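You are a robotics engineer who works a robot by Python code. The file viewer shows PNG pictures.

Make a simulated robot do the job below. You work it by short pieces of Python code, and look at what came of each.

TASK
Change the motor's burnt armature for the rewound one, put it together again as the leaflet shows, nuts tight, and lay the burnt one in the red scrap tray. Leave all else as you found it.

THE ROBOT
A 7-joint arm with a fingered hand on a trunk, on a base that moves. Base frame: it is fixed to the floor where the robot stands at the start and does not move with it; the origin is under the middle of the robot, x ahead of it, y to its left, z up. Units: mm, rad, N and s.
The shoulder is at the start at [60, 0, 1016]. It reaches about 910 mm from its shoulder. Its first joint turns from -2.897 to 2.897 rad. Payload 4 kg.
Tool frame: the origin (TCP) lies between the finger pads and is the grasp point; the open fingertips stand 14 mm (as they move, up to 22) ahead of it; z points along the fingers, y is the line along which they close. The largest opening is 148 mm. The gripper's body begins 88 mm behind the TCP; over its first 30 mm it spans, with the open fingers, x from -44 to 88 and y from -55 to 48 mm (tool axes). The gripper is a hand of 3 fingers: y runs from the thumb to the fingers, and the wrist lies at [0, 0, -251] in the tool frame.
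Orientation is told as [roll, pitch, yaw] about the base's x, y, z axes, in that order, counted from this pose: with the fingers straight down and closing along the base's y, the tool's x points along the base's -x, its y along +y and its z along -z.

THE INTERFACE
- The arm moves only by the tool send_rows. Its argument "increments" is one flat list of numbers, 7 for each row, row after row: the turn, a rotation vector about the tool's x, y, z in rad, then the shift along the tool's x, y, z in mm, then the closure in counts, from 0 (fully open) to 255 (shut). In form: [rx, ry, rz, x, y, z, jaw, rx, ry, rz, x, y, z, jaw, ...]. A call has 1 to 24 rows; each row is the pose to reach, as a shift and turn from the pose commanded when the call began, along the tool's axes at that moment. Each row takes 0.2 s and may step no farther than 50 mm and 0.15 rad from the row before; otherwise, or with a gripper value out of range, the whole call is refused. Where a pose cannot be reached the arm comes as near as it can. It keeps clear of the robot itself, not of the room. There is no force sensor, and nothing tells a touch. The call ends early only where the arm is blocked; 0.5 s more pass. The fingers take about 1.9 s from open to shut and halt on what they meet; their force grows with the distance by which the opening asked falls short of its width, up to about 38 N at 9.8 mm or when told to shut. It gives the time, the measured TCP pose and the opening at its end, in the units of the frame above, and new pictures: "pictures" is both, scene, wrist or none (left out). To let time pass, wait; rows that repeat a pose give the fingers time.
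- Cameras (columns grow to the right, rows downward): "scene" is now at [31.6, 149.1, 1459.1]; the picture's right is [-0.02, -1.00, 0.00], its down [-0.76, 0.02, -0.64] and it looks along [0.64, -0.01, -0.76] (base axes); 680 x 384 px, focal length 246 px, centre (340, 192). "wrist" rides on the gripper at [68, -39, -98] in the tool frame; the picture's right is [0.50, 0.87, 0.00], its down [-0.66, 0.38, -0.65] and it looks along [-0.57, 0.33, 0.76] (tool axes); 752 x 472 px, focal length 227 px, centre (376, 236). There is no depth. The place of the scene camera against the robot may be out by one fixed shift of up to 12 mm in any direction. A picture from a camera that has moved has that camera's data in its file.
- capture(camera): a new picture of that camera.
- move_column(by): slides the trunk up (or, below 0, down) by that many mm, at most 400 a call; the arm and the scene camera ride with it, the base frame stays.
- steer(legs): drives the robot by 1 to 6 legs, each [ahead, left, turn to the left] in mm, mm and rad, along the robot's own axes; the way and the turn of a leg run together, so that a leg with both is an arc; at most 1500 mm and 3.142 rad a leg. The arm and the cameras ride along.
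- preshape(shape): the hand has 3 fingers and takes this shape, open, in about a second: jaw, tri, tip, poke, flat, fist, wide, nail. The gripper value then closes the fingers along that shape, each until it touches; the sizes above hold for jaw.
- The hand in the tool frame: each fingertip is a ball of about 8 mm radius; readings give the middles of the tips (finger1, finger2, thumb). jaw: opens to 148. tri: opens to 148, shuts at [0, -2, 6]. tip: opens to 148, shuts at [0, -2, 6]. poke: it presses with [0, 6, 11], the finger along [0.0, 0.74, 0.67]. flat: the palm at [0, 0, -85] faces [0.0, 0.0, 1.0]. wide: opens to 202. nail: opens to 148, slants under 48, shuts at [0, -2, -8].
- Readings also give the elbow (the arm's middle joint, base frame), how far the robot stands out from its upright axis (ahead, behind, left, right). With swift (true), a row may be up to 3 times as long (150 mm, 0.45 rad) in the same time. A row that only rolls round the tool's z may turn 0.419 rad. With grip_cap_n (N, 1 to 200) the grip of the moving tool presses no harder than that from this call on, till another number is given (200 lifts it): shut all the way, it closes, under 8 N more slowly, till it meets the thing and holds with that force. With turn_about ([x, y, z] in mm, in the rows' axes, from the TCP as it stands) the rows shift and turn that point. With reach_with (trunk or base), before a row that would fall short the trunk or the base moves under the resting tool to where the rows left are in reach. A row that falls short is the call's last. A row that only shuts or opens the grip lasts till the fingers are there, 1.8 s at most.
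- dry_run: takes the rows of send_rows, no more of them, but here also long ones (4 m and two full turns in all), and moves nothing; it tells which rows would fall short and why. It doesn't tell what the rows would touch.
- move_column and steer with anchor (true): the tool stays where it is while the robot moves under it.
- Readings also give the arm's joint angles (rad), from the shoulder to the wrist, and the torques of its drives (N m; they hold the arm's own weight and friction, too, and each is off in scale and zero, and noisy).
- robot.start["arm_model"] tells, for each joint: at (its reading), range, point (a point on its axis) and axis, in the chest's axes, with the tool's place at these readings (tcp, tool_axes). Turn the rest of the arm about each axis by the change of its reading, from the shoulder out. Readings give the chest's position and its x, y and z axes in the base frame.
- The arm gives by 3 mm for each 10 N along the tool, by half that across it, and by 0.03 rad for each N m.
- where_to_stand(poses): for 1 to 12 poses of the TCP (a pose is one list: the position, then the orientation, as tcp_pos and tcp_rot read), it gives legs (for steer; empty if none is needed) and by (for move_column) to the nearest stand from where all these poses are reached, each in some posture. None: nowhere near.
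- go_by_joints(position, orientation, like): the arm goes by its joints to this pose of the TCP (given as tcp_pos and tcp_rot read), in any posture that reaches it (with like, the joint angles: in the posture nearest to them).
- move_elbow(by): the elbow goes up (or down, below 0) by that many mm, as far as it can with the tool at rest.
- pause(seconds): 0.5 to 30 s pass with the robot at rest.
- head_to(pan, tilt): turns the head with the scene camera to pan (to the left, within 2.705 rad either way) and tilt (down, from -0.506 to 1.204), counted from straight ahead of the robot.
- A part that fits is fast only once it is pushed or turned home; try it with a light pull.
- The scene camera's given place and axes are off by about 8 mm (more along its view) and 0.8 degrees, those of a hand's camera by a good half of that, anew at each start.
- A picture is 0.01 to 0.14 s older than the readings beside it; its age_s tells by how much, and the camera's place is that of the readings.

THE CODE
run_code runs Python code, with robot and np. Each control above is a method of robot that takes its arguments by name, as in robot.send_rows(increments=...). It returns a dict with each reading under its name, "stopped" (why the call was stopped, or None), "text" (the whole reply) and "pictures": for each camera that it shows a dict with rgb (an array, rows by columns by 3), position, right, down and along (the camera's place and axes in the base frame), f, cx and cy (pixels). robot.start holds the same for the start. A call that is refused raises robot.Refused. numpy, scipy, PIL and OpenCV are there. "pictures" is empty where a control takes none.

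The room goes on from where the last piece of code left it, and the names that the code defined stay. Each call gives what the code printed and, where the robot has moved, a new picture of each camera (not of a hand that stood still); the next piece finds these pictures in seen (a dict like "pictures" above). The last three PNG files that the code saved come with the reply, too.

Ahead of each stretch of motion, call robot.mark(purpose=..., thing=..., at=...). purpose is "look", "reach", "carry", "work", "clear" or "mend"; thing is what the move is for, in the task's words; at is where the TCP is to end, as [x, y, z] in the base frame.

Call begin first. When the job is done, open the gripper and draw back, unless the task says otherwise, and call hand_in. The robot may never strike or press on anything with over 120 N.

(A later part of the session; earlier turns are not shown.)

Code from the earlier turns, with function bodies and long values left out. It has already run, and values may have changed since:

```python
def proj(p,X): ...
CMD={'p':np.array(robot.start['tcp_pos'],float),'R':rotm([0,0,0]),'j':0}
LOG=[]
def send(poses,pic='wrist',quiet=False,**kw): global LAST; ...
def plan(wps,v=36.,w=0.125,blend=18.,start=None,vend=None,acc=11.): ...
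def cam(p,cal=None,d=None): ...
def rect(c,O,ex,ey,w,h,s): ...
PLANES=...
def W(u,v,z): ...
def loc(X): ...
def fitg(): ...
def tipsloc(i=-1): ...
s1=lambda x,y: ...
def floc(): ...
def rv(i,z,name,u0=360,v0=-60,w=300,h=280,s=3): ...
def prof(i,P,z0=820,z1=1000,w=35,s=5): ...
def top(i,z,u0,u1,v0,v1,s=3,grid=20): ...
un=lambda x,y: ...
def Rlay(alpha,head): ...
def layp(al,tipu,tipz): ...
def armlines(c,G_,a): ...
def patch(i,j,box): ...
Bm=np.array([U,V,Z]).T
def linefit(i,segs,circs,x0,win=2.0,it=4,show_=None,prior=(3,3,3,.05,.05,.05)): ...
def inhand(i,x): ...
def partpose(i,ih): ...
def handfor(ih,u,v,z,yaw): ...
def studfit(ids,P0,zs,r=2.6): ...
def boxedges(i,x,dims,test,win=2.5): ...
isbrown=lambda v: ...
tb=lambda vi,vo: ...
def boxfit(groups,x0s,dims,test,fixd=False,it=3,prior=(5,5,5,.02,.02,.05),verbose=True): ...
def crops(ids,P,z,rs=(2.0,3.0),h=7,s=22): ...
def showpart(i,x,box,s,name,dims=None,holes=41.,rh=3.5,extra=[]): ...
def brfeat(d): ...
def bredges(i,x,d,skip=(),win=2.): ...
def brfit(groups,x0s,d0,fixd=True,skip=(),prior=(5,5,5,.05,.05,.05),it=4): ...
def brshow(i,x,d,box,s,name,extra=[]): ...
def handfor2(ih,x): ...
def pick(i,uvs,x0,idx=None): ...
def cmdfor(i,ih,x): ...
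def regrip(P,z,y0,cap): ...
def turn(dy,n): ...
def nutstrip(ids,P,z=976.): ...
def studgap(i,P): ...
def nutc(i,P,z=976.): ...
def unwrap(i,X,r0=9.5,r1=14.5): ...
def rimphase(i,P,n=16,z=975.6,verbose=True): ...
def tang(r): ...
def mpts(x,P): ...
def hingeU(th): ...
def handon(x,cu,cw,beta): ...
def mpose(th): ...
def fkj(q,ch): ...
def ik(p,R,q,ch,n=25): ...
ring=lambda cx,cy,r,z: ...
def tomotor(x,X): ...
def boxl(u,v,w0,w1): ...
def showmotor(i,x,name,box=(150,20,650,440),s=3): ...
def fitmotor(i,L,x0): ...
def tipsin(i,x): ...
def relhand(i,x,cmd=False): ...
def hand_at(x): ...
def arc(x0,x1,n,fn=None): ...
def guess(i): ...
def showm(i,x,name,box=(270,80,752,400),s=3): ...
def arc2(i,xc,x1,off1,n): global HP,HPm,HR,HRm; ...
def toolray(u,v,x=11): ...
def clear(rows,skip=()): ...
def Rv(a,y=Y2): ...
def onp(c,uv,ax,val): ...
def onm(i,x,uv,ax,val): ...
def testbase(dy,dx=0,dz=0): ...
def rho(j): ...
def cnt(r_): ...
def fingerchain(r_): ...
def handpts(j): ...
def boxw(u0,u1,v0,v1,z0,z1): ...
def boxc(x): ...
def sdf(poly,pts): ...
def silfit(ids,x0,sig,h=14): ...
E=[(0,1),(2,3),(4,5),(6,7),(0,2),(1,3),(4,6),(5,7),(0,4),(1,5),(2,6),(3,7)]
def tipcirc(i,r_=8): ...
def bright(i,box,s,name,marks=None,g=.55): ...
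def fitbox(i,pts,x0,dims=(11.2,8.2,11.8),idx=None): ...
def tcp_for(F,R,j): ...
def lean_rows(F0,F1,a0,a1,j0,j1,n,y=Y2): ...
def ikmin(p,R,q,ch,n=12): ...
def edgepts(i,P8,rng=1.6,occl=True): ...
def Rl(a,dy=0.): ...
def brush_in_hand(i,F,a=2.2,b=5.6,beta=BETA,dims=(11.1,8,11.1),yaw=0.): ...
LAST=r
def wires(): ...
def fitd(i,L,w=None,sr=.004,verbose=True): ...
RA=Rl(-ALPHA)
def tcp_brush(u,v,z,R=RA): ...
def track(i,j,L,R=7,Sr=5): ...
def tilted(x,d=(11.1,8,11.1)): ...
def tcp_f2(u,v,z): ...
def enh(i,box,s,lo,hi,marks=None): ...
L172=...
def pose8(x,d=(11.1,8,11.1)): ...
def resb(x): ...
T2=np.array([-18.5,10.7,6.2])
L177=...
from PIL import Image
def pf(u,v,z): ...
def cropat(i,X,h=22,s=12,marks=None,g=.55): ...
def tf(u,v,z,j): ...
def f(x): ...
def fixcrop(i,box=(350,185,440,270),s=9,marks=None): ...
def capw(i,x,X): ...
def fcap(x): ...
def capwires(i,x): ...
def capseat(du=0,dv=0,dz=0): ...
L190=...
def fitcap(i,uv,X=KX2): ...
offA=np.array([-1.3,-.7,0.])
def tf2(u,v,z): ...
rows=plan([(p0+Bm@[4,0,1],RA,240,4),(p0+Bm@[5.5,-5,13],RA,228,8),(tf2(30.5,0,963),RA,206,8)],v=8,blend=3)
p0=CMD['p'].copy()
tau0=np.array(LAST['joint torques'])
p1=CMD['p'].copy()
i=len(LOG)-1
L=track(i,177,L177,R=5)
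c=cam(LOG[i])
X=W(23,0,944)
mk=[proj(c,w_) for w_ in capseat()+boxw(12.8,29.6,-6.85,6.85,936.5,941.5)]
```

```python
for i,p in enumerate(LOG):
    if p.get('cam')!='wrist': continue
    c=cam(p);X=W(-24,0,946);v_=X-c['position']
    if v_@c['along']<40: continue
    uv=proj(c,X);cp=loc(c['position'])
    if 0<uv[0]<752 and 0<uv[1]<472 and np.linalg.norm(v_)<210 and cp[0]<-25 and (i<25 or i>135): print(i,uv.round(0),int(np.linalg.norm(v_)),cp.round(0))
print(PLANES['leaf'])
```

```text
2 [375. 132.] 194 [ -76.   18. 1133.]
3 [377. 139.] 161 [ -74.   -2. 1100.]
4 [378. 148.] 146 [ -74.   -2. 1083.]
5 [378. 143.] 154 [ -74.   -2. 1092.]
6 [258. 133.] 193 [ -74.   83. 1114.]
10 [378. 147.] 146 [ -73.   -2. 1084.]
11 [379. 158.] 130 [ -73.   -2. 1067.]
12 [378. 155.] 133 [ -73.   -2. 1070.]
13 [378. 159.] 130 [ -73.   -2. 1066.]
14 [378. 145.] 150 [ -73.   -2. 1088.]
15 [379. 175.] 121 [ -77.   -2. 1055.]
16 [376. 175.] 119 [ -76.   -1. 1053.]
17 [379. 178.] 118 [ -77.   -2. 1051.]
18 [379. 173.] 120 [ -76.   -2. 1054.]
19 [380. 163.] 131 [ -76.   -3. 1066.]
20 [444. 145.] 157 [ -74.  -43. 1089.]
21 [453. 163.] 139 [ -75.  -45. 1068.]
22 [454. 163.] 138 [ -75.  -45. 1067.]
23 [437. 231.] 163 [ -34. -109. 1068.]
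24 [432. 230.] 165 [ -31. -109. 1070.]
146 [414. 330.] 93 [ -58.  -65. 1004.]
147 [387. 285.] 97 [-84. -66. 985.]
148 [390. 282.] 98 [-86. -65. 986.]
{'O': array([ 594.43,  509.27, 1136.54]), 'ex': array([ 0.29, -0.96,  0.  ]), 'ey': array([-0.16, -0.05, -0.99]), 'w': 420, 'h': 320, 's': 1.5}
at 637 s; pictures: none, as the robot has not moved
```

```python
def capseatF(du=0):
    o_=[]
    for b in[(-13.6,0,-10.15,10.15,-2.4,0),(-13.6,0,7.65,9.65,-14.7,-2.4),(-13.6,0,-9.65,-7.65,-14.7,-2.4)]:
        P8=np.array([W(-(28+du+b[a]),b[2+c_],951.2+b[4+h]) for a in(0,1) for c_ in(0,1) for h in(0,1)]);o_+=[P8[list(e)] for e in E]
    return o_
X=W(-23,0,944)
def cc(i,m=True,h=32,s=8):
    c=cam(LOG[i]);return cropat(i,X,h=h,s=s,marks=[proj(c,w_) for w_ in capseatF()[:12]+boxw(-29.6,-12.8,-6.85,6.85,936.5,941.5)] if m else None,g=.6)
Image.fromarray(np.vstack([np.hstack([cc(i,m) for i in(4,146,148)]) for m in(True,False)])).save('a.png')
P=PLANES['leaf'];best=[]
for i,p in enumerate(LOG):
    if p.get('cam')!='wrist': continue
    c=cam(p);Xl=P['O']+P['ex']*300+P['ey']*200;v_=Xl-c['position']
    if v_@c['along']<40: continue
    uv=proj(c,Xl)
    if 40<uv[0]<712 and 30<uv[1]<440: best.append((round(v_@c['along']),i,uv.round(0).tolist()))
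print(sorted(best)[:20])
```

```text
[(122, 158, [524.0, 439.0]), (156, 145, [292.0, 45.0]), (160, 136, [232.0, 246.0]), (160, 137, [232.0, 246.0]), (171, 97, [98.0, 309.0]), (172, 96, [101.0, 308.0]), (175, 86, [104.0, 307.0]), (182, 95, [117.0, 295.0]), (184, 87, [119.0, 294.0]), (186, 92, [355.0, 349.0]), (203, 91, [210.0, 332.0]), (204, 90, [211.0, 333.0]), (209, 94, [148.0, 261.0]), (210, 30, [162.0, 288.0]), (210, 34, [162.0, 288.0]), (210, 37, [162.0, 288.0]), (210, 132, [163.0, 287.0]), (211, 28, [163.0, 288.0]), (211, 31, [162.0, 287.0]), (211, 32, [163.0, 288.0])]
at 637 s; pictures: t.png, a.png
```

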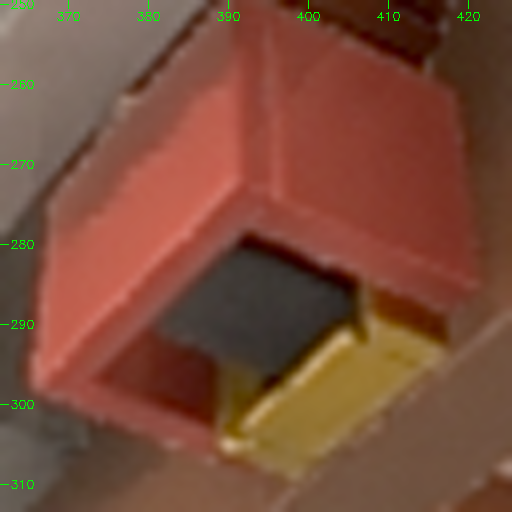

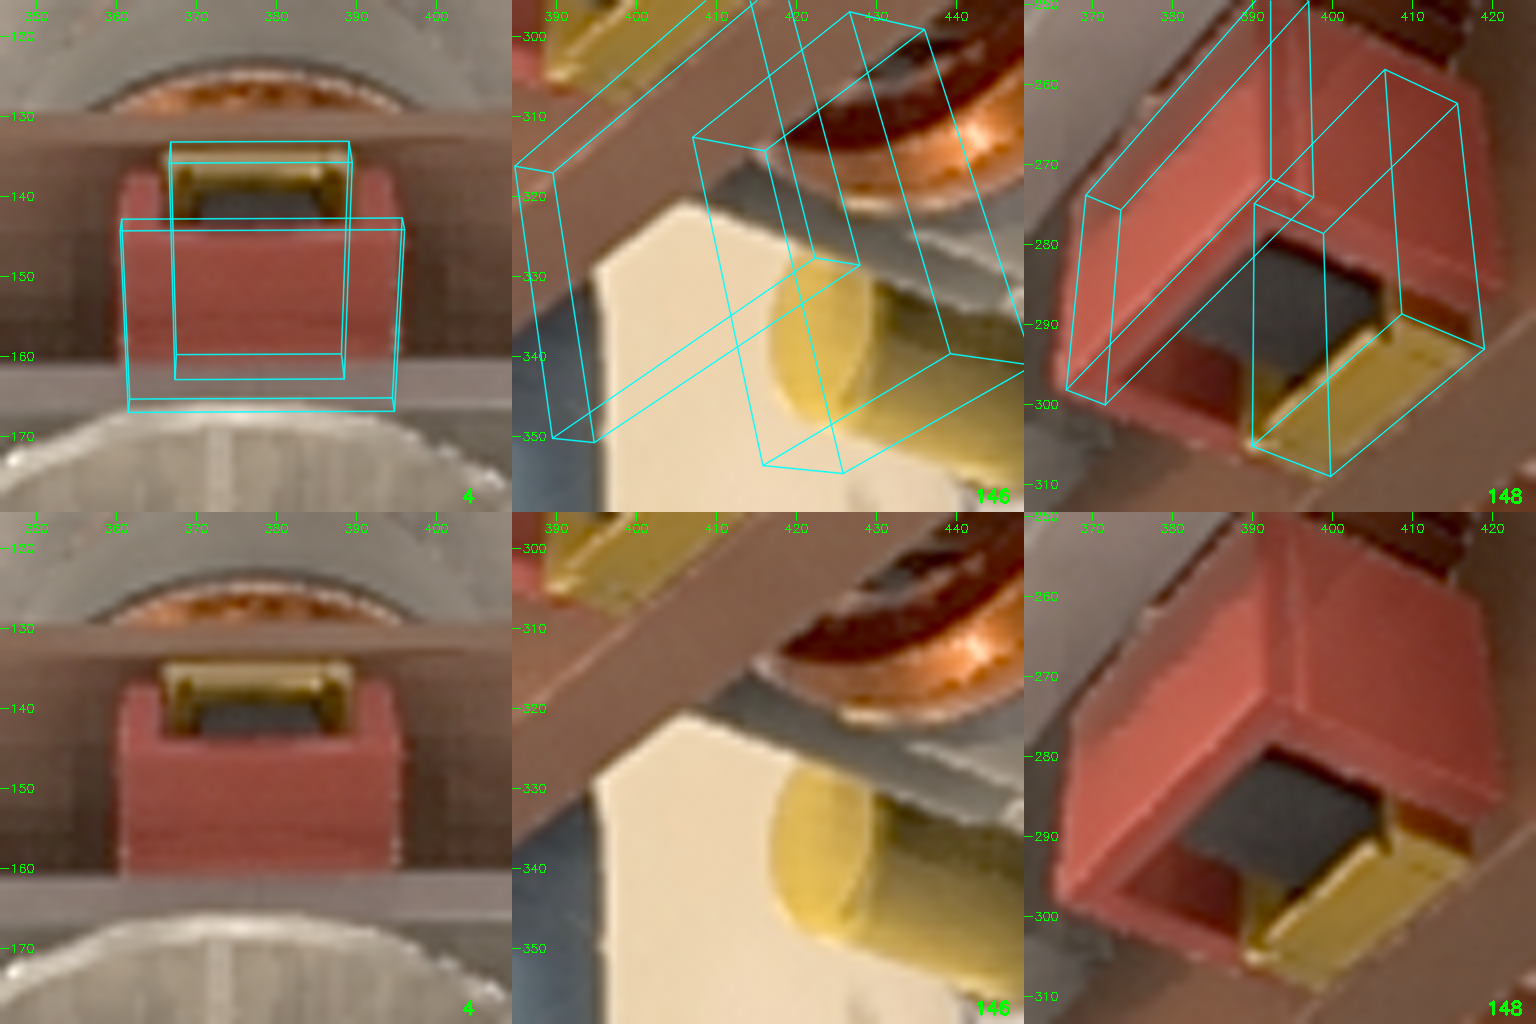

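```python
P=PLANES['leaf']
ims=[]
for i in(136,92):
    I=rect(cam(LOG[i]),P['O']+P['ey']*100+P['ex']*0,P['ex'],P['ey'],420,210,3.4)[0];ims.append(I)
Image.fromarray(np.vstack(ims)).save('a.png')
```

```text
at 637 s; pictures: a.png
```

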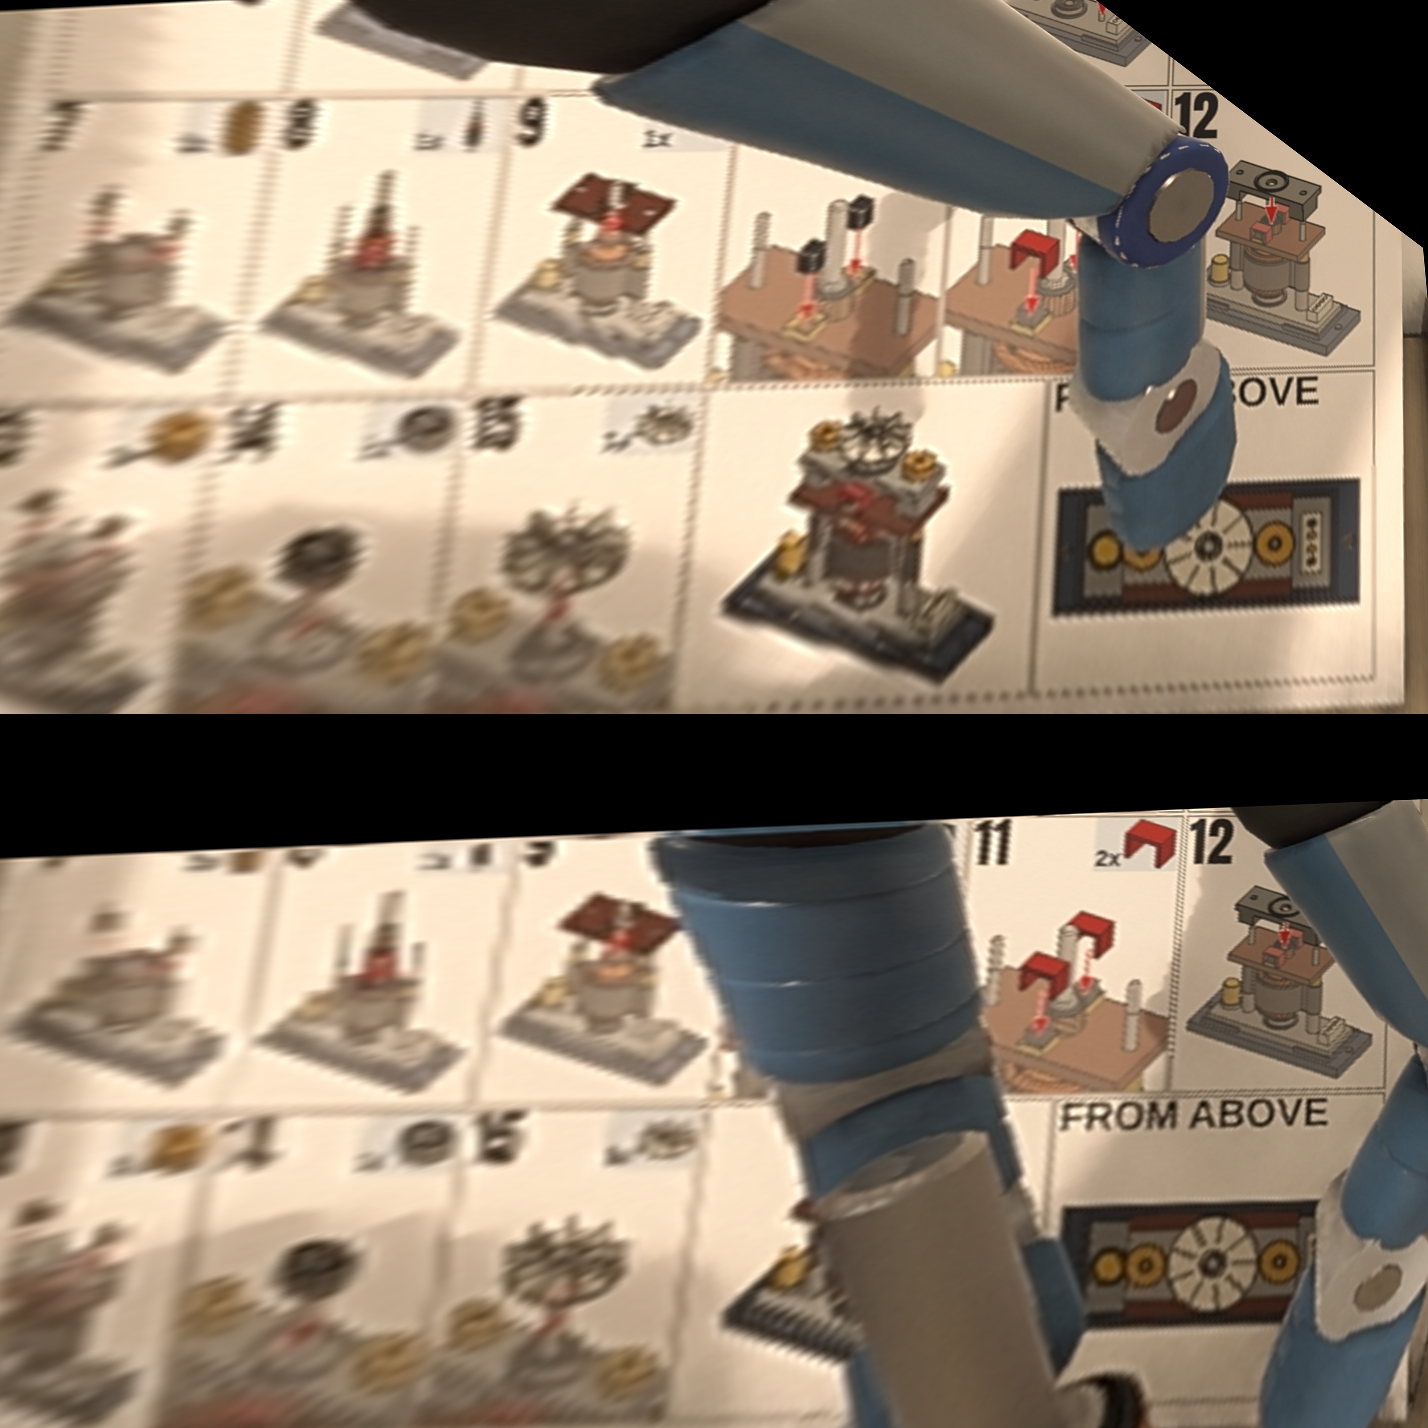

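```python
offA=np.array([-1.3,-.8,.6]);p0=CMD['p'].copy()
robot.mark(purpose='mend',thing='back brush cap',at=tf(34,0,963,199).round(1).tolist())
rows=plan([(p0+Bm@[2,0,5],RA,206,5),(tf(34,0,963,199),RA,199,9)],v=8,blend=2);print(len(rows),clear(rows))
send(rows,grip_cap_n=3);i=len(LOG)-1
L=track(i,190,L190,R=5);fitd(i,L);print(tipsloc(i))
c=cam(LOG[i]);X=W(23,0,944)
mk=[proj(c,w_) for w_ in capseat()+boxw(12.8,29.6,-6.85,6.85,936.5,941.5)]
Image.fromarray(np.hstack([cropat(i,X,h=30,s=13,marks=mk,g=.6),cropat(i,X,h=30,s=13,g=.6)])).save('a.png')
```

```text
4 {'foot': (86.8, 0), 'body': (22.3, 0), 'plate': (15.3, 0), 'caps': (0.1, 0), 'brk': (3.4, 0), 'shaft': (19.0, 0), 'nutR': (9.6, 0), 'studL': (28.8, 3), 'capac': (84.2, 3), 'peg': (115.0, 0), 'bearing': (122.0, 3), 'mat': (105.6, 0), 'fan': (201.8, 3), 'nutL': (158.9, 3), 'leaf': (6.8, 3)}
t 637.9 pos [474.7, 191.1, 958.7] rot [0.663, 0.003, 1.891] w 32.2 stop None 
 cmd [475.36 191.61 959.37] [0.663, 0.0, 1.89] 199.0 tips [[21.3, 11.9, 6.5], [-21.0, 11.7, 5.8], [-0.2, -23.7, 6.6]] 
 q [-0.047, 1.094, 0.827, 1.016, -0.469, 1.901, -2.697] tau [0.29, -17.86, 4.02, -4.38, 0.27, 0.56, -0.01]
 pic 195
  lost (29.6, -51.56, 936.5) 0.81
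  lost (29.6, 6.85, 936.5) 0.51
  lost (29.6, 6.85, 941.5) 0.59
 d [-1.32 -1.39  1.19] [-0.0001, 0.0024, -0.0075] TCP [ 46.83  -0.88 959.89] minus cmd [-2.1  -1.68  0.52] 
 res [[-0.7, 0.5], [-0.2, 1.0], [-0.1, -0.6], [-0.0, 0.1], [0.7, -1.3], [0.2, 0.4]]
[[ 33.32 -22.08 962.18]
 [ 34.17  20.21 962.48]
 [ 61.39  -0.83 940.06]]
at 638 s; pictures: scene, wrist, t.png, a.png
```

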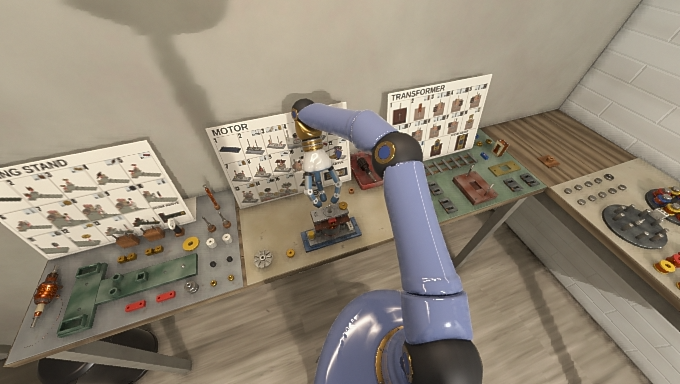

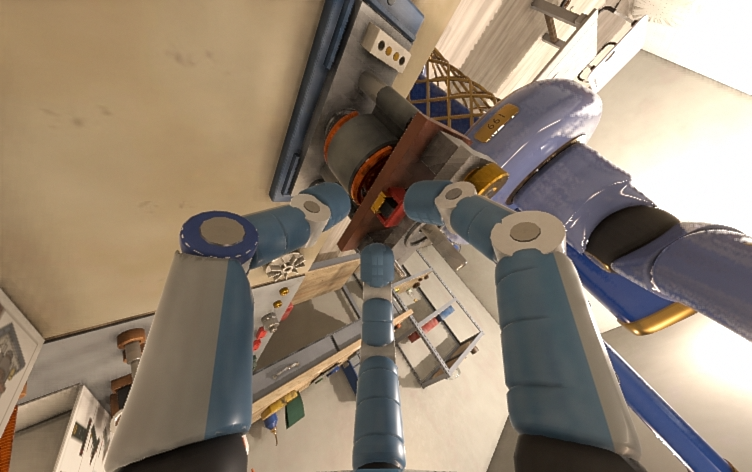

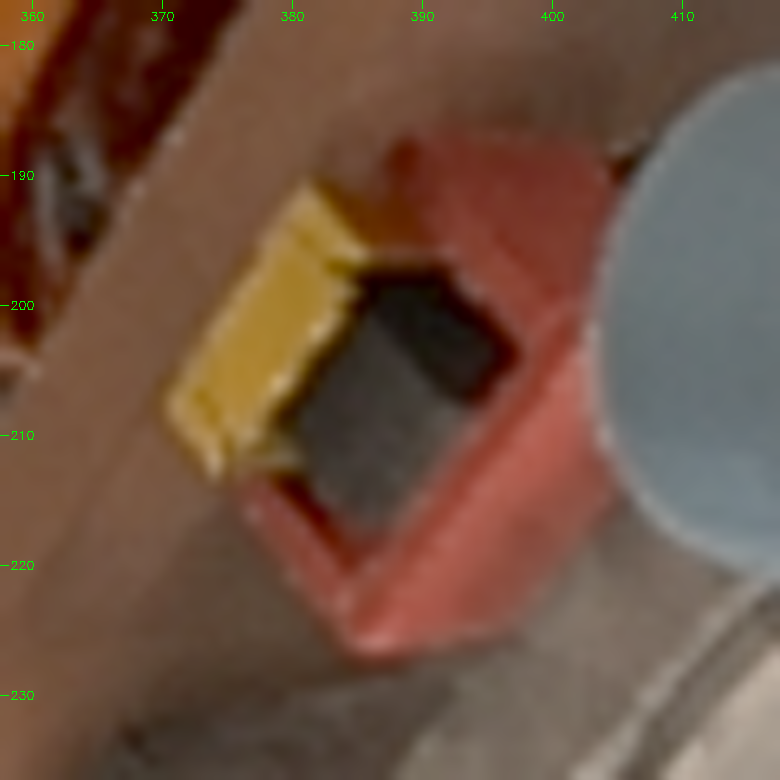

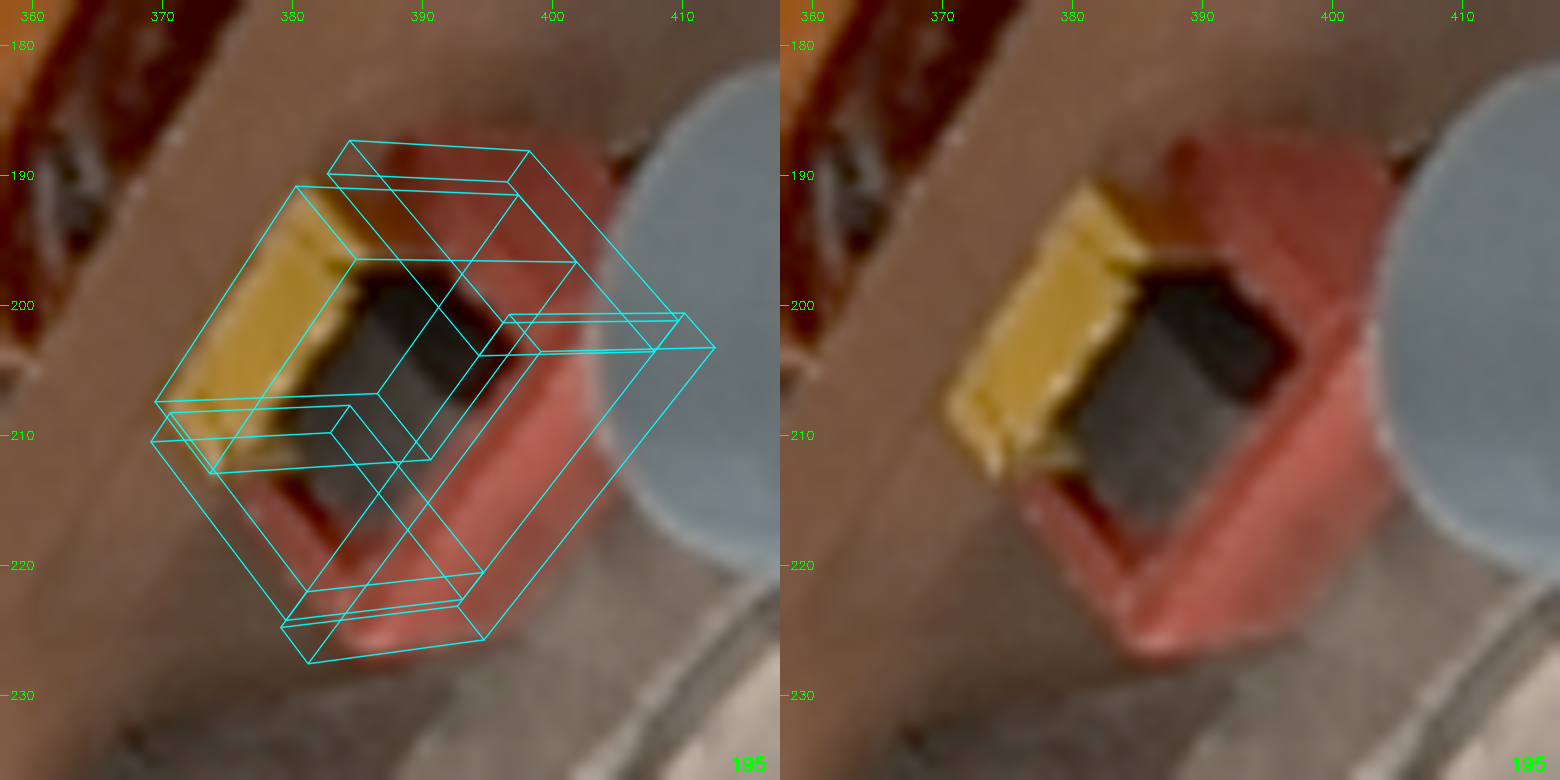

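```python
offA=np.array([-1.4,-1.1,.6])
robot.mark(purpose='mend',thing='back brush cap',at=tf(27,0,945.8,200).round(1).tolist())
rows=plan([(tf(35,0,946.5,199),RA,199,8),(tf(27.2,0,945.6,199),RA,199,3.5)],v=8,blend=3);print(len(rows),clear(rows))
send(rows);i=len(LOG)-1
L=track(i,172,L172,R=5);fitd(i,L);print(tipsloc(i))
c=cam(LOG[i]);X=W(23,0,944)
mk=[proj(c,w_) for w_ in capseat(-3.3)+boxw(12.8,29.6,-6.85,6.85,936.5,941.5)]+tipcirc(i)
Image.fromarray(np.hstack([cropat(i,X,h=36,s=11,marks=mk,g=.6),cropat(i,X,h=36,s=11,g=.6)])).save('a.png')
```

```text
5 {'foot': (70.0, 4), 'body': (8.6, 4), 'plate': (0.1, 4), 'caps': (3.5, 4), 'brk': (1.2, 4), 'shaft': (25.7, 4), 'nutR': (12.9, 4), 'studL': (25.3, 4), 'capac': (67.0, 4), 'peg': (106.4, 3), 'bearing': (107.0, 2), 'mat': (88.3, 4), 'fan': (191.9, 4), 'nutL': (144.6, 4), 'leaf': (6.0, 1)}
t 639.5 pos [468.9, 188.9, 941.1] rot [0.663, 0.001, 1.891] w 32.5 stop None 
 cmd [468.9  189.8  941.97] [0.663, 0.0, 1.89] 199.0 tips [[21.3, 11.9, 6.5], [-21.0, 11.7, 5.8], [-0.2, -23.7, 6.6]] 
 q [-0.031, 1.101, 0.822, 1.072, -0.471, 1.848, -2.688] tau [0.45, -17.43, 3.98, -4.09, 0.21, 0.5, 0.06]
 pic 196
  lost (-29.6, -51.56, 936.5) 0.72
  lost (29.6, 6.85, 936.5) 0.68
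  lost (29.6, 6.85, 941.5) 0.61
 d [0.15 0.09 1.51] [-0.0044, -0.002, 0.0016] TCP [ 42.09   0.34 942.61] minus cmd [-0.14 -0.76  0.64] 
 res [[-1.9, -0.5], [0.9, 1.8], [-0.0, -0.6], [-0.3, -0.2], [1.2, -0.1], [-0.0, -0.6], [-0.1, -0.1]]
[[ 28.77 -20.99 944.9 ]
 [ 29.24  21.31 945.1 ]
 [ 56.75   0.47 922.85]]
at 639 s; pictures: scene, wrist, t.png, a.png
```

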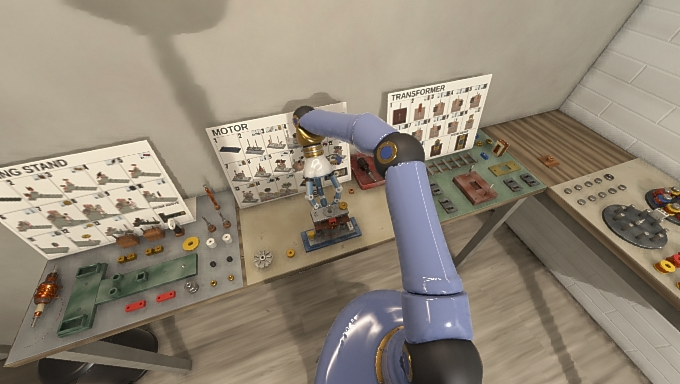

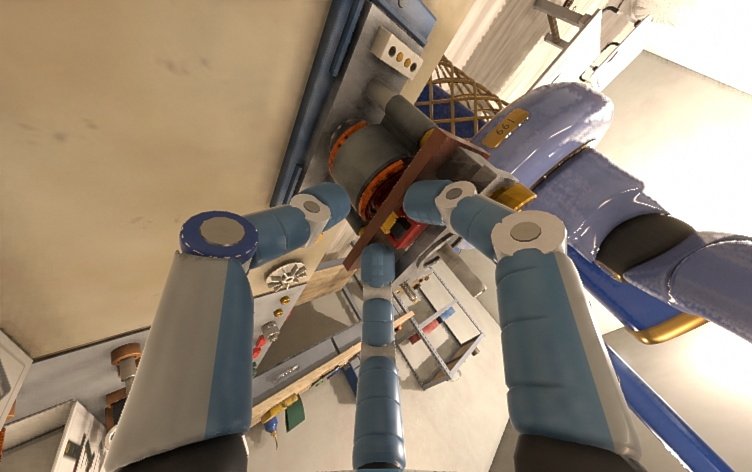

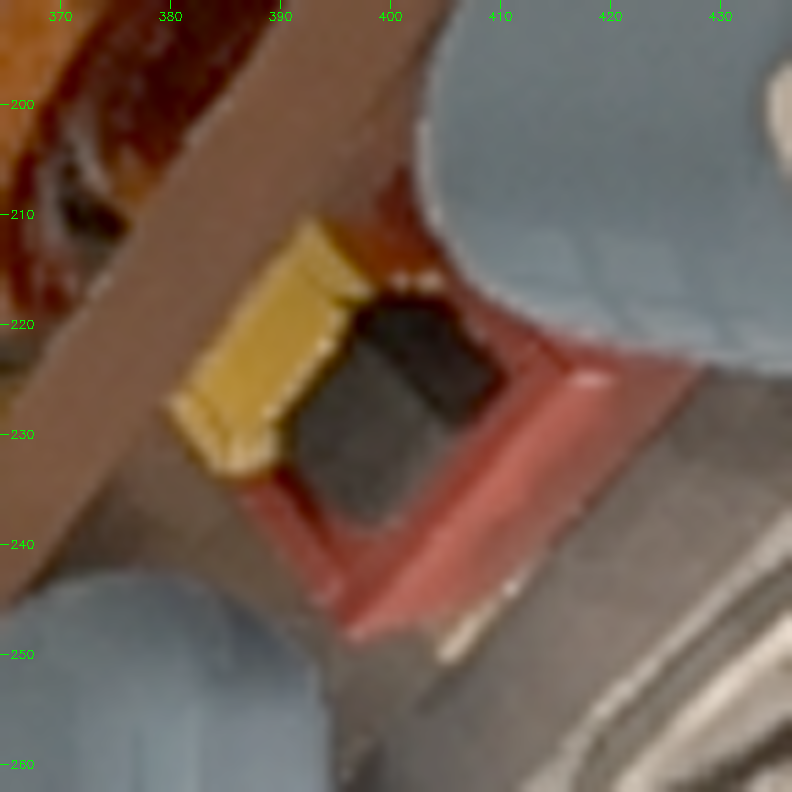

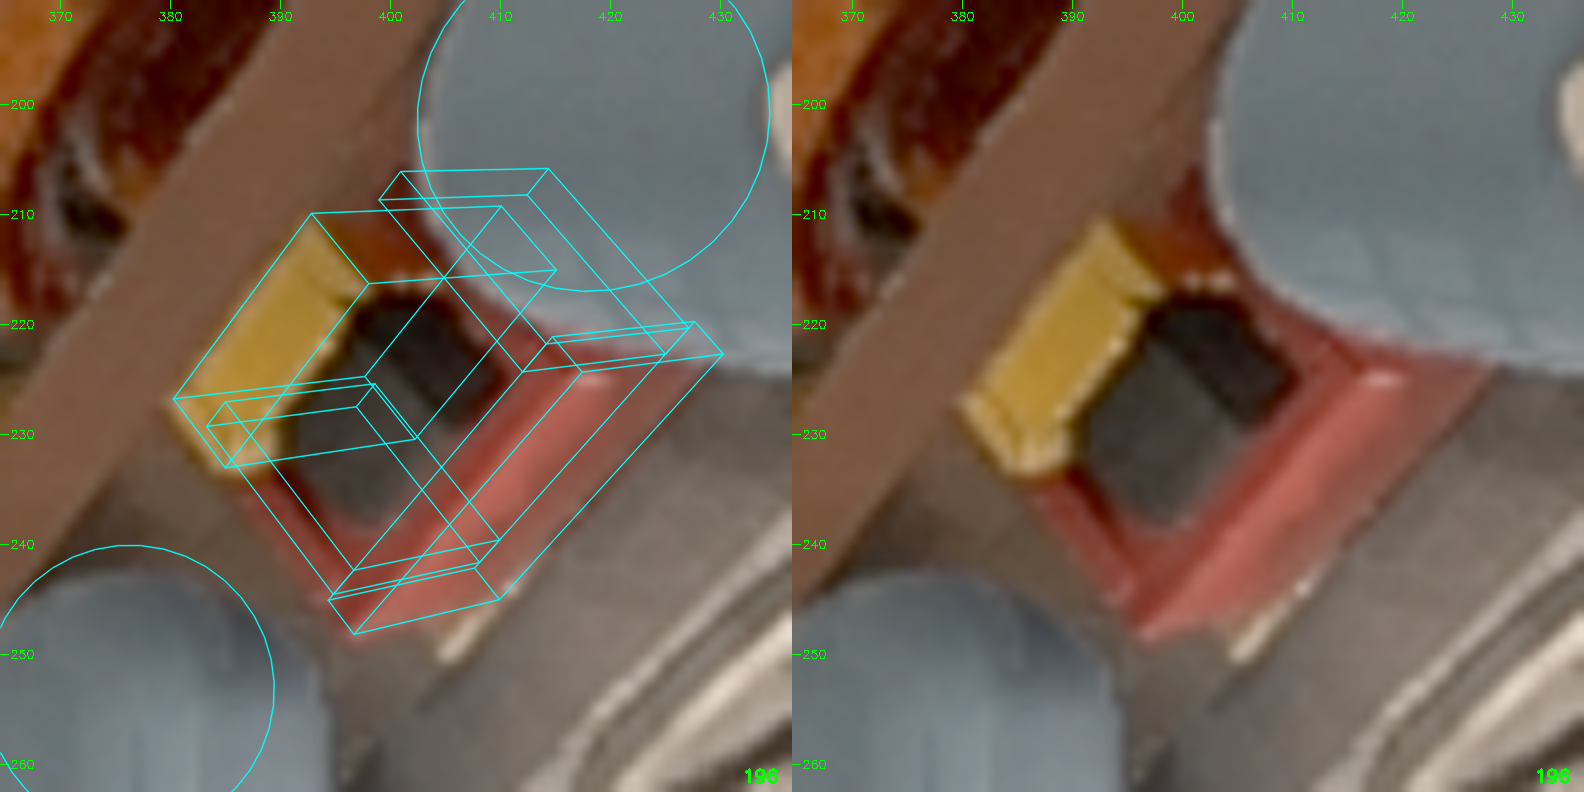

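```python
p0=CMD['p'].copy()
robot.mark(purpose='mend',thing='back brush cap',at=(p0+Bm@[1,0,2.6]).round(1).tolist())
rows=[(p0+Bm@[-1.6,-.2,.9],RA,199),(p0+Bm@[-3,-.2,1.4],RA,205),(p0+Bm@[-3.9,-.2,2],RA,212),(p0+Bm@[-3.9,-.2,2.3],RA,218),(p0+Bm@[-3,-.2,2.5],RA,220),(p0+Bm@[-.8,-.2,2.6],RA,220),(p0+Bm@[1,-.2,2.6],RA,220)]
send(rows,grip_cap_n=3);i=len(LOG)-1
L=track(i,172,L172,R=5);fitd(i,L);print(tipsloc(i))
c=cam(LOG[i]);X=W(23,0,944)
mk=[proj(c,w_) for w_ in capseat(0)+boxw(12.8,29.6,-6.85,6.85,936.5,941.5)]
Image.fromarray(np.hstack([cropat(i,X,h=36,s=11,marks=mk,g=.6),cropat(i,X,h=36,s=11,g=.6)])).save('a.png')
```

```text
t 648.6 pos [468.6, 190.2, 943.5] rot [0.663, 0.001, 1.891] w 24.0 stop None 
 cmd [469.91 189.92 944.57] [0.663, 0.0, 1.89] 220 tips [[14.7, 7.9, 3.6], [-14.2, 7.6, 4.7], [0.0, -16.9, 4.1]] 
 q [-0.033, 1.1, 0.822, 1.066, -0.471, 1.855, -2.69] tau [-0.09, -17.55, 3.94, -4.23, 0.23, 0.53, 0.03]
 pic 197
  lost (29.6, -51.56, 928.6) 0.77
  lost (29.6, -6.85, 936.5) 0.3
  lost (29.6, 6.85, 936.5) 0.55
  lost (29.6, 6.85, 941.5) 0.47
 d [ 0.18 -1.83  1.12] [-0.007, 0.0085, -0.0049] TCP [ 42.25  -0.25 944.62] minus cmd [-0.98 -1.15  0.06] 
 res [[-1.0, 0.9], [0.5, 1.0], [-0.1, -1.0], [-0.4, 0.1], [0.3, -0.7], [0.6, -0.4]]
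[[ 33.77 -14.9  946.84]
 [ 33.43  13.99 945.56]
 [ 52.93  -0.4  930.9 ]]
at 649 s; pictures: scene, wrist, t.png, a.png
```

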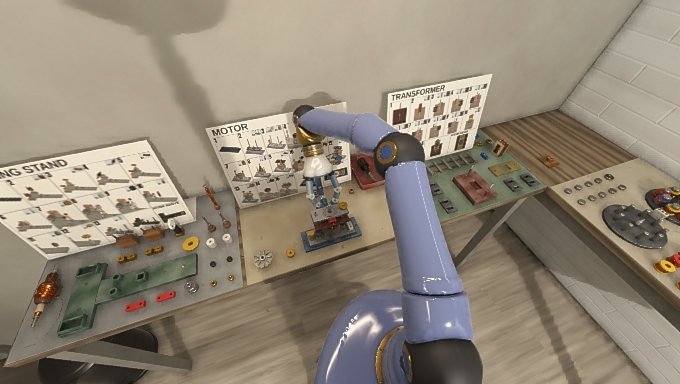

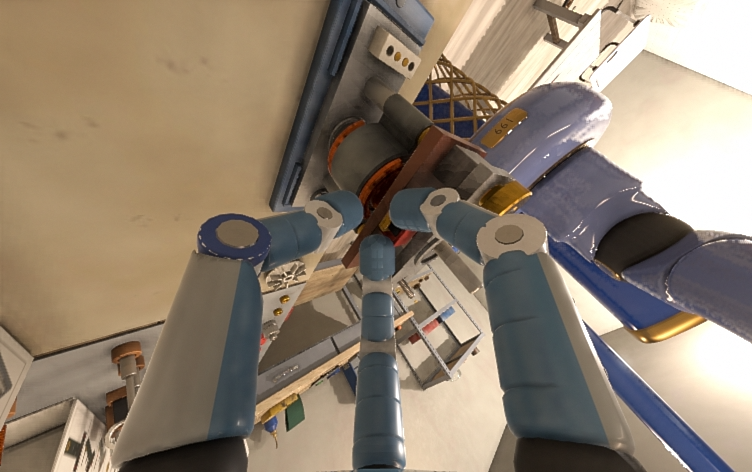

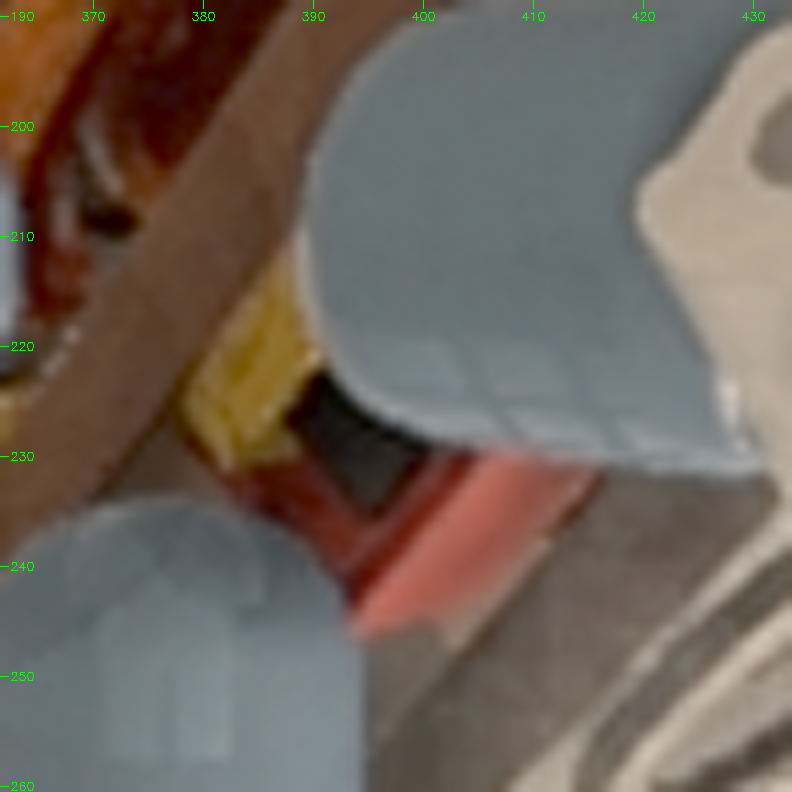

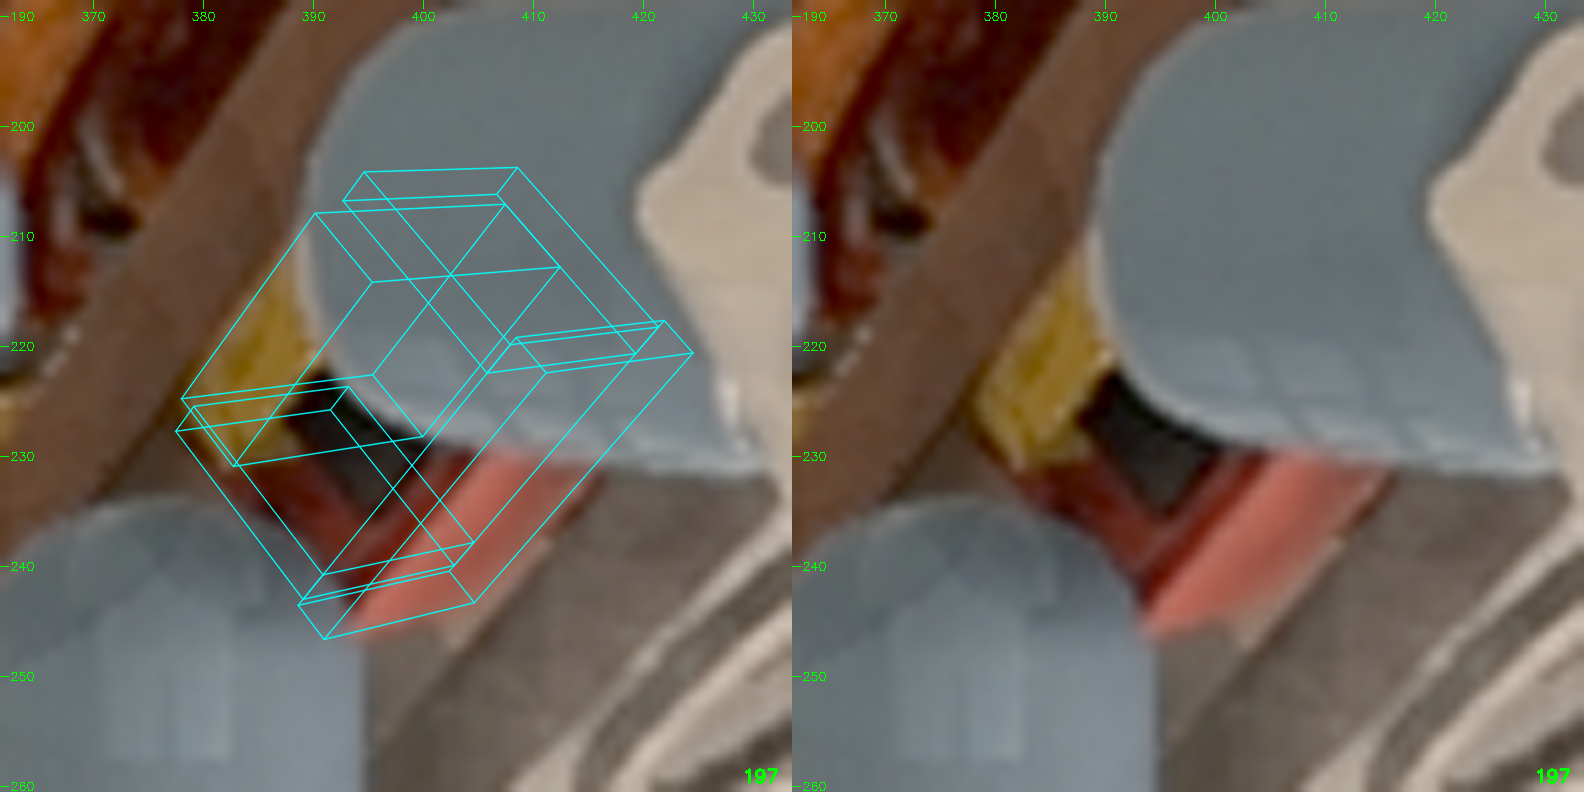

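```python
offA=np.array([-1.0,-1.1,.4])
robot.mark(purpose='mend',thing='back brush cap',at=tf(26.5,0,945.9,205).round(1).tolist())
p0=CMD['p'].copy()
send([(tf(33,0,946,205),RA,205),(tf(30,0,945.9,205),RA,205),(tf(27.6,0,945.9,205),RA,205),(tf(26.5,0,945.9,205),RA,205)],pic='wrist');i=len(LOG)-1
L=track(i,172,L172,R=5);fitd(i,L);print(tipsloc(i))
c=cam(LOG[i]);X=W(23,0,944)
mk=[proj(c,w_) for w_ in capseat(0)+boxw(12.8,29.6,-6.85,6.85,936.5,941.5)]
Image.fromarray(np.hstack([cropat(i,X,h=36,s=11,marks=mk,g=.6),cropat(i,X,h=36,s=11,g=.6)])).save('a.png')
```

```text
t 649.8 pos [467.1, 188.0, 942.9] rot [0.663, 0.001, 1.891] w 29.0 stop None 
 cmd [467.08 189.19 943.11] [0.663, 0.0, 1.89] 205 tips [[18.5, 10.2, 6.3], [-19.2, 11.2, 6.2], [-0.1, -21.9, 5.7]] 
 q [-0.026, 1.093, 0.824, 1.087, -0.468, 1.843, -2.686] tau [-0.31, -17.07, 3.96, -4.65, 0.2, 0.63, -0.01]
 pic 198
  lost (29.6, -51.56, 928.6) 0.84
  lost (29.6, 6.85, 936.5) 0.6
  lost (29.6, 6.85, 941.5) 0.73
 d [-0.54 -0.3   1.14] [-0.0076, 0.0081, -0.0049] TCP [ 39.41  -0.34 944.04] minus cmd [-0.9  -1.44  0.93] 
 res [[-0.8, 1.0], [0.5, 1.0], [0.0, -0.9], [-0.5, -0.1], [0.8, -0.4], [0.2, -0.7], [-0.3, 0.1]]
[[ 27.44 -18.78 945.61]
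 [ 26.86  18.92 945.98]
 [ 53.02  -0.45 925.96]]
at 650 s; pictures: scene, wrist, t.png, a.png
```

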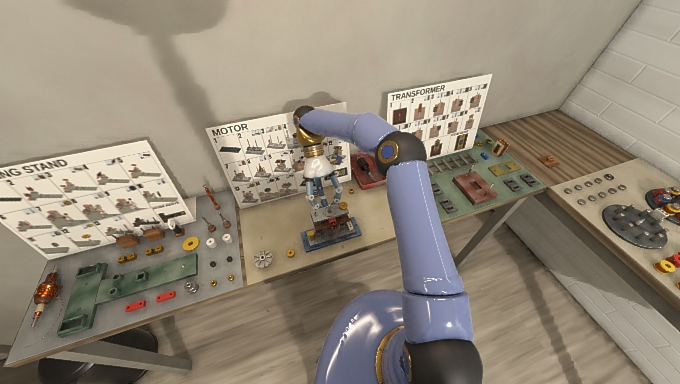

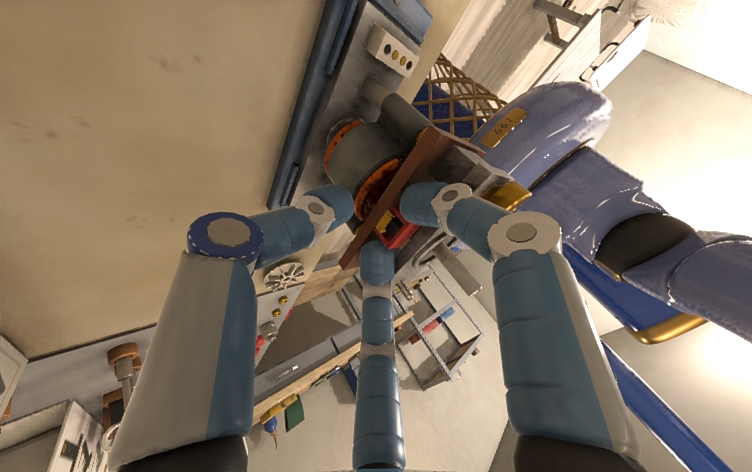

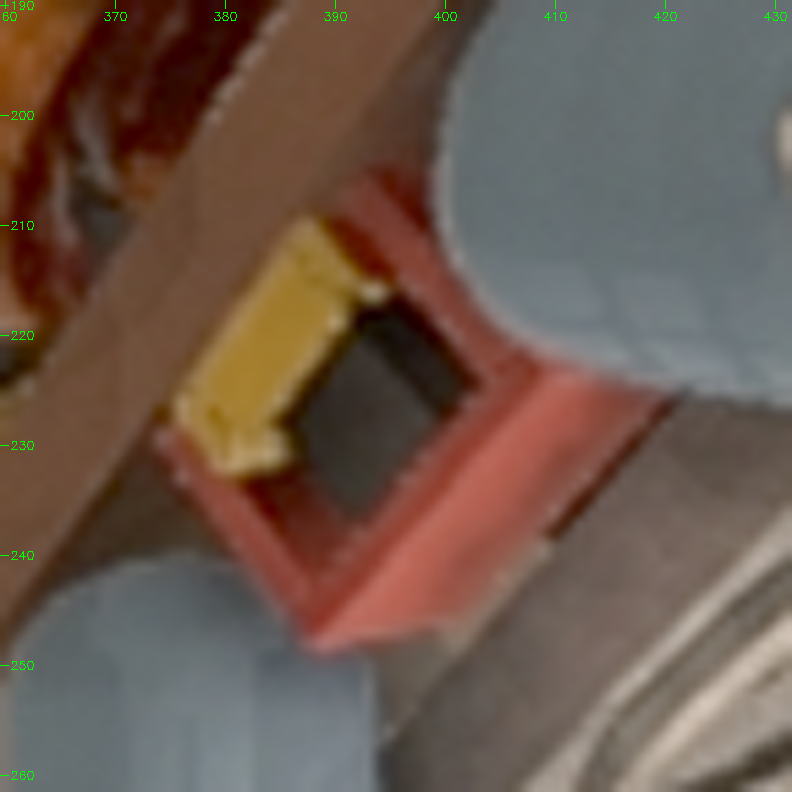

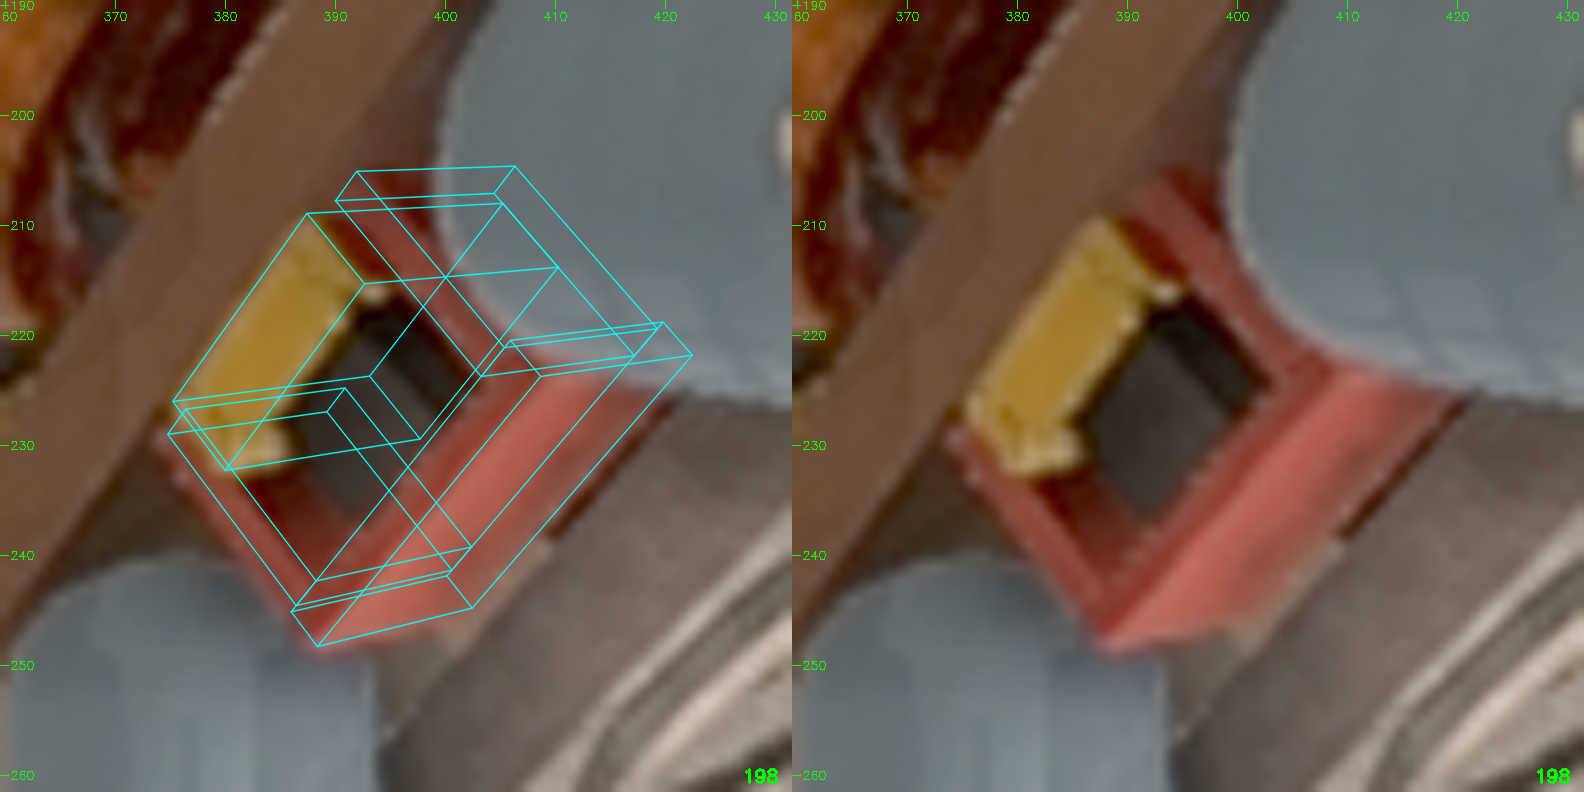

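```python
p0=CMD['p'].copy()
robot.mark(purpose='mend',thing='back brush cap',at=(p0+Bm@[.3,0,1.2]).round(1).tolist())
send([(p0+Bm@[-1.5,0,1.0],RA,215)],pic='wrist');i0=len(LOG)-1
send([(p0+Bm@[.3,0,1.2],RA,215)],pic='wrist');i=len(LOG)-1
out=[]
for k in(i0,i):
    L=track(k,172,L172,R=5);fitd(k,L);print(tipsloc(k))
    c=cam(LOG[k]);X=W(23,0,944)
    mk=[proj(c,w_) for w_ in capseat(0)+boxw(12.8,29.6,-6.85,6.85,936.5,941.5)]
    out.append(np.hstack([cropat(k,X,h=30,s=10,marks=mk,g=.6),cropat(k,X,h=30,s=10,g=.6)]))
Image.fromarray(np.vstack(out)).save('a.png')
```

```text
t 650.5 pos [465.9, 187.7, 941.7] rot [0.663, 0.001, 1.891] w 24.7 stop None 
 cmd [465.65 188.72 944.11] [0.663, 0.0, 1.89] 215 tips [[16.4, 9.6, 5.2], [-16.8, 9.3, 5.2], [-0.6, -18.6, 5.6]] 
 q [-0.023, 1.087, 0.826, 1.094, -0.466, 1.841, -2.684] tau [0.06, -17.07, 4.05, -4.69, 0.15, 0.66, 0.0]
 pic 199
t 651.2 pos [467.3, 189.6, 941.8] rot [0.663, 0.001, 1.891] w 22.3 stop None 
 cmd [467.36 189.29 944.31] [0.663, 0.0, 1.89] 215 tips [[18.3, 10.2, 5.4], [-18.6, 10.3, 6.2], [0.0, -19.9, 5.6]] 
 q [-0.028, 1.093, 0.824, 1.084, -0.468, 1.847, -2.686] tau [-0.08, -17.93, 4.16, -4.14, 0.25, 0.5, 0.0]
 pic 200
  lost (-29.6, -51.56, 936.5) 0.68
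  lost (29.6, 6.85, 936.5) 0.53
  lost (29.6, 6.85, 941.5) 0.7
 d [ 1.14 -0.51  2.92] [-0.0043, -0.0035, 0.017] TCP [ 39.86  -0.46 944.62] minus cmd [ 1.05 -1.56  0.51] 
 res [[-4.4, -2.4], [0.7, 1.9], [0.4, -1.3], [-0.1, -0.3], [1.0, 0.3], [1.0, 0.8], [1.7, 0.4]]
[[ 29.38 -17.04 946.48]
 [ 29.02  16.16 946.12]
 [ 51.11   0.27 928.79]]
  lost (29.6, -51.56, 928.6) 0.81
  lost (29.6, -51.56, 936.5) 0.85
  lost (20.4, -51.9, 954.5) 0.84
  lost (20.4, -51.9, 962.5) 0.64
  lost (29.6, 6.85, 936.5) 0.59
  lost (29.6, 6.85, 941.5) 0.68
 d [-1.36 -0.93  1.92] [-0.0067, 0.0028, -0.0023] TCP [ 39.29   0.49 943.72] minus cmd [-1.32 -0.61 -0.59] 
 res [[0.2, 0.2], [0.1, -0.6], [-0.4, 0.2], [0.1, 0.2]]
[[ 27.91 -17.78 945.91]
 [ 27.38  19.11 945.06]
 [ 51.48   0.35 927.02]]
at 651 s; pictures: scene, wrist, t.png, a.png
```

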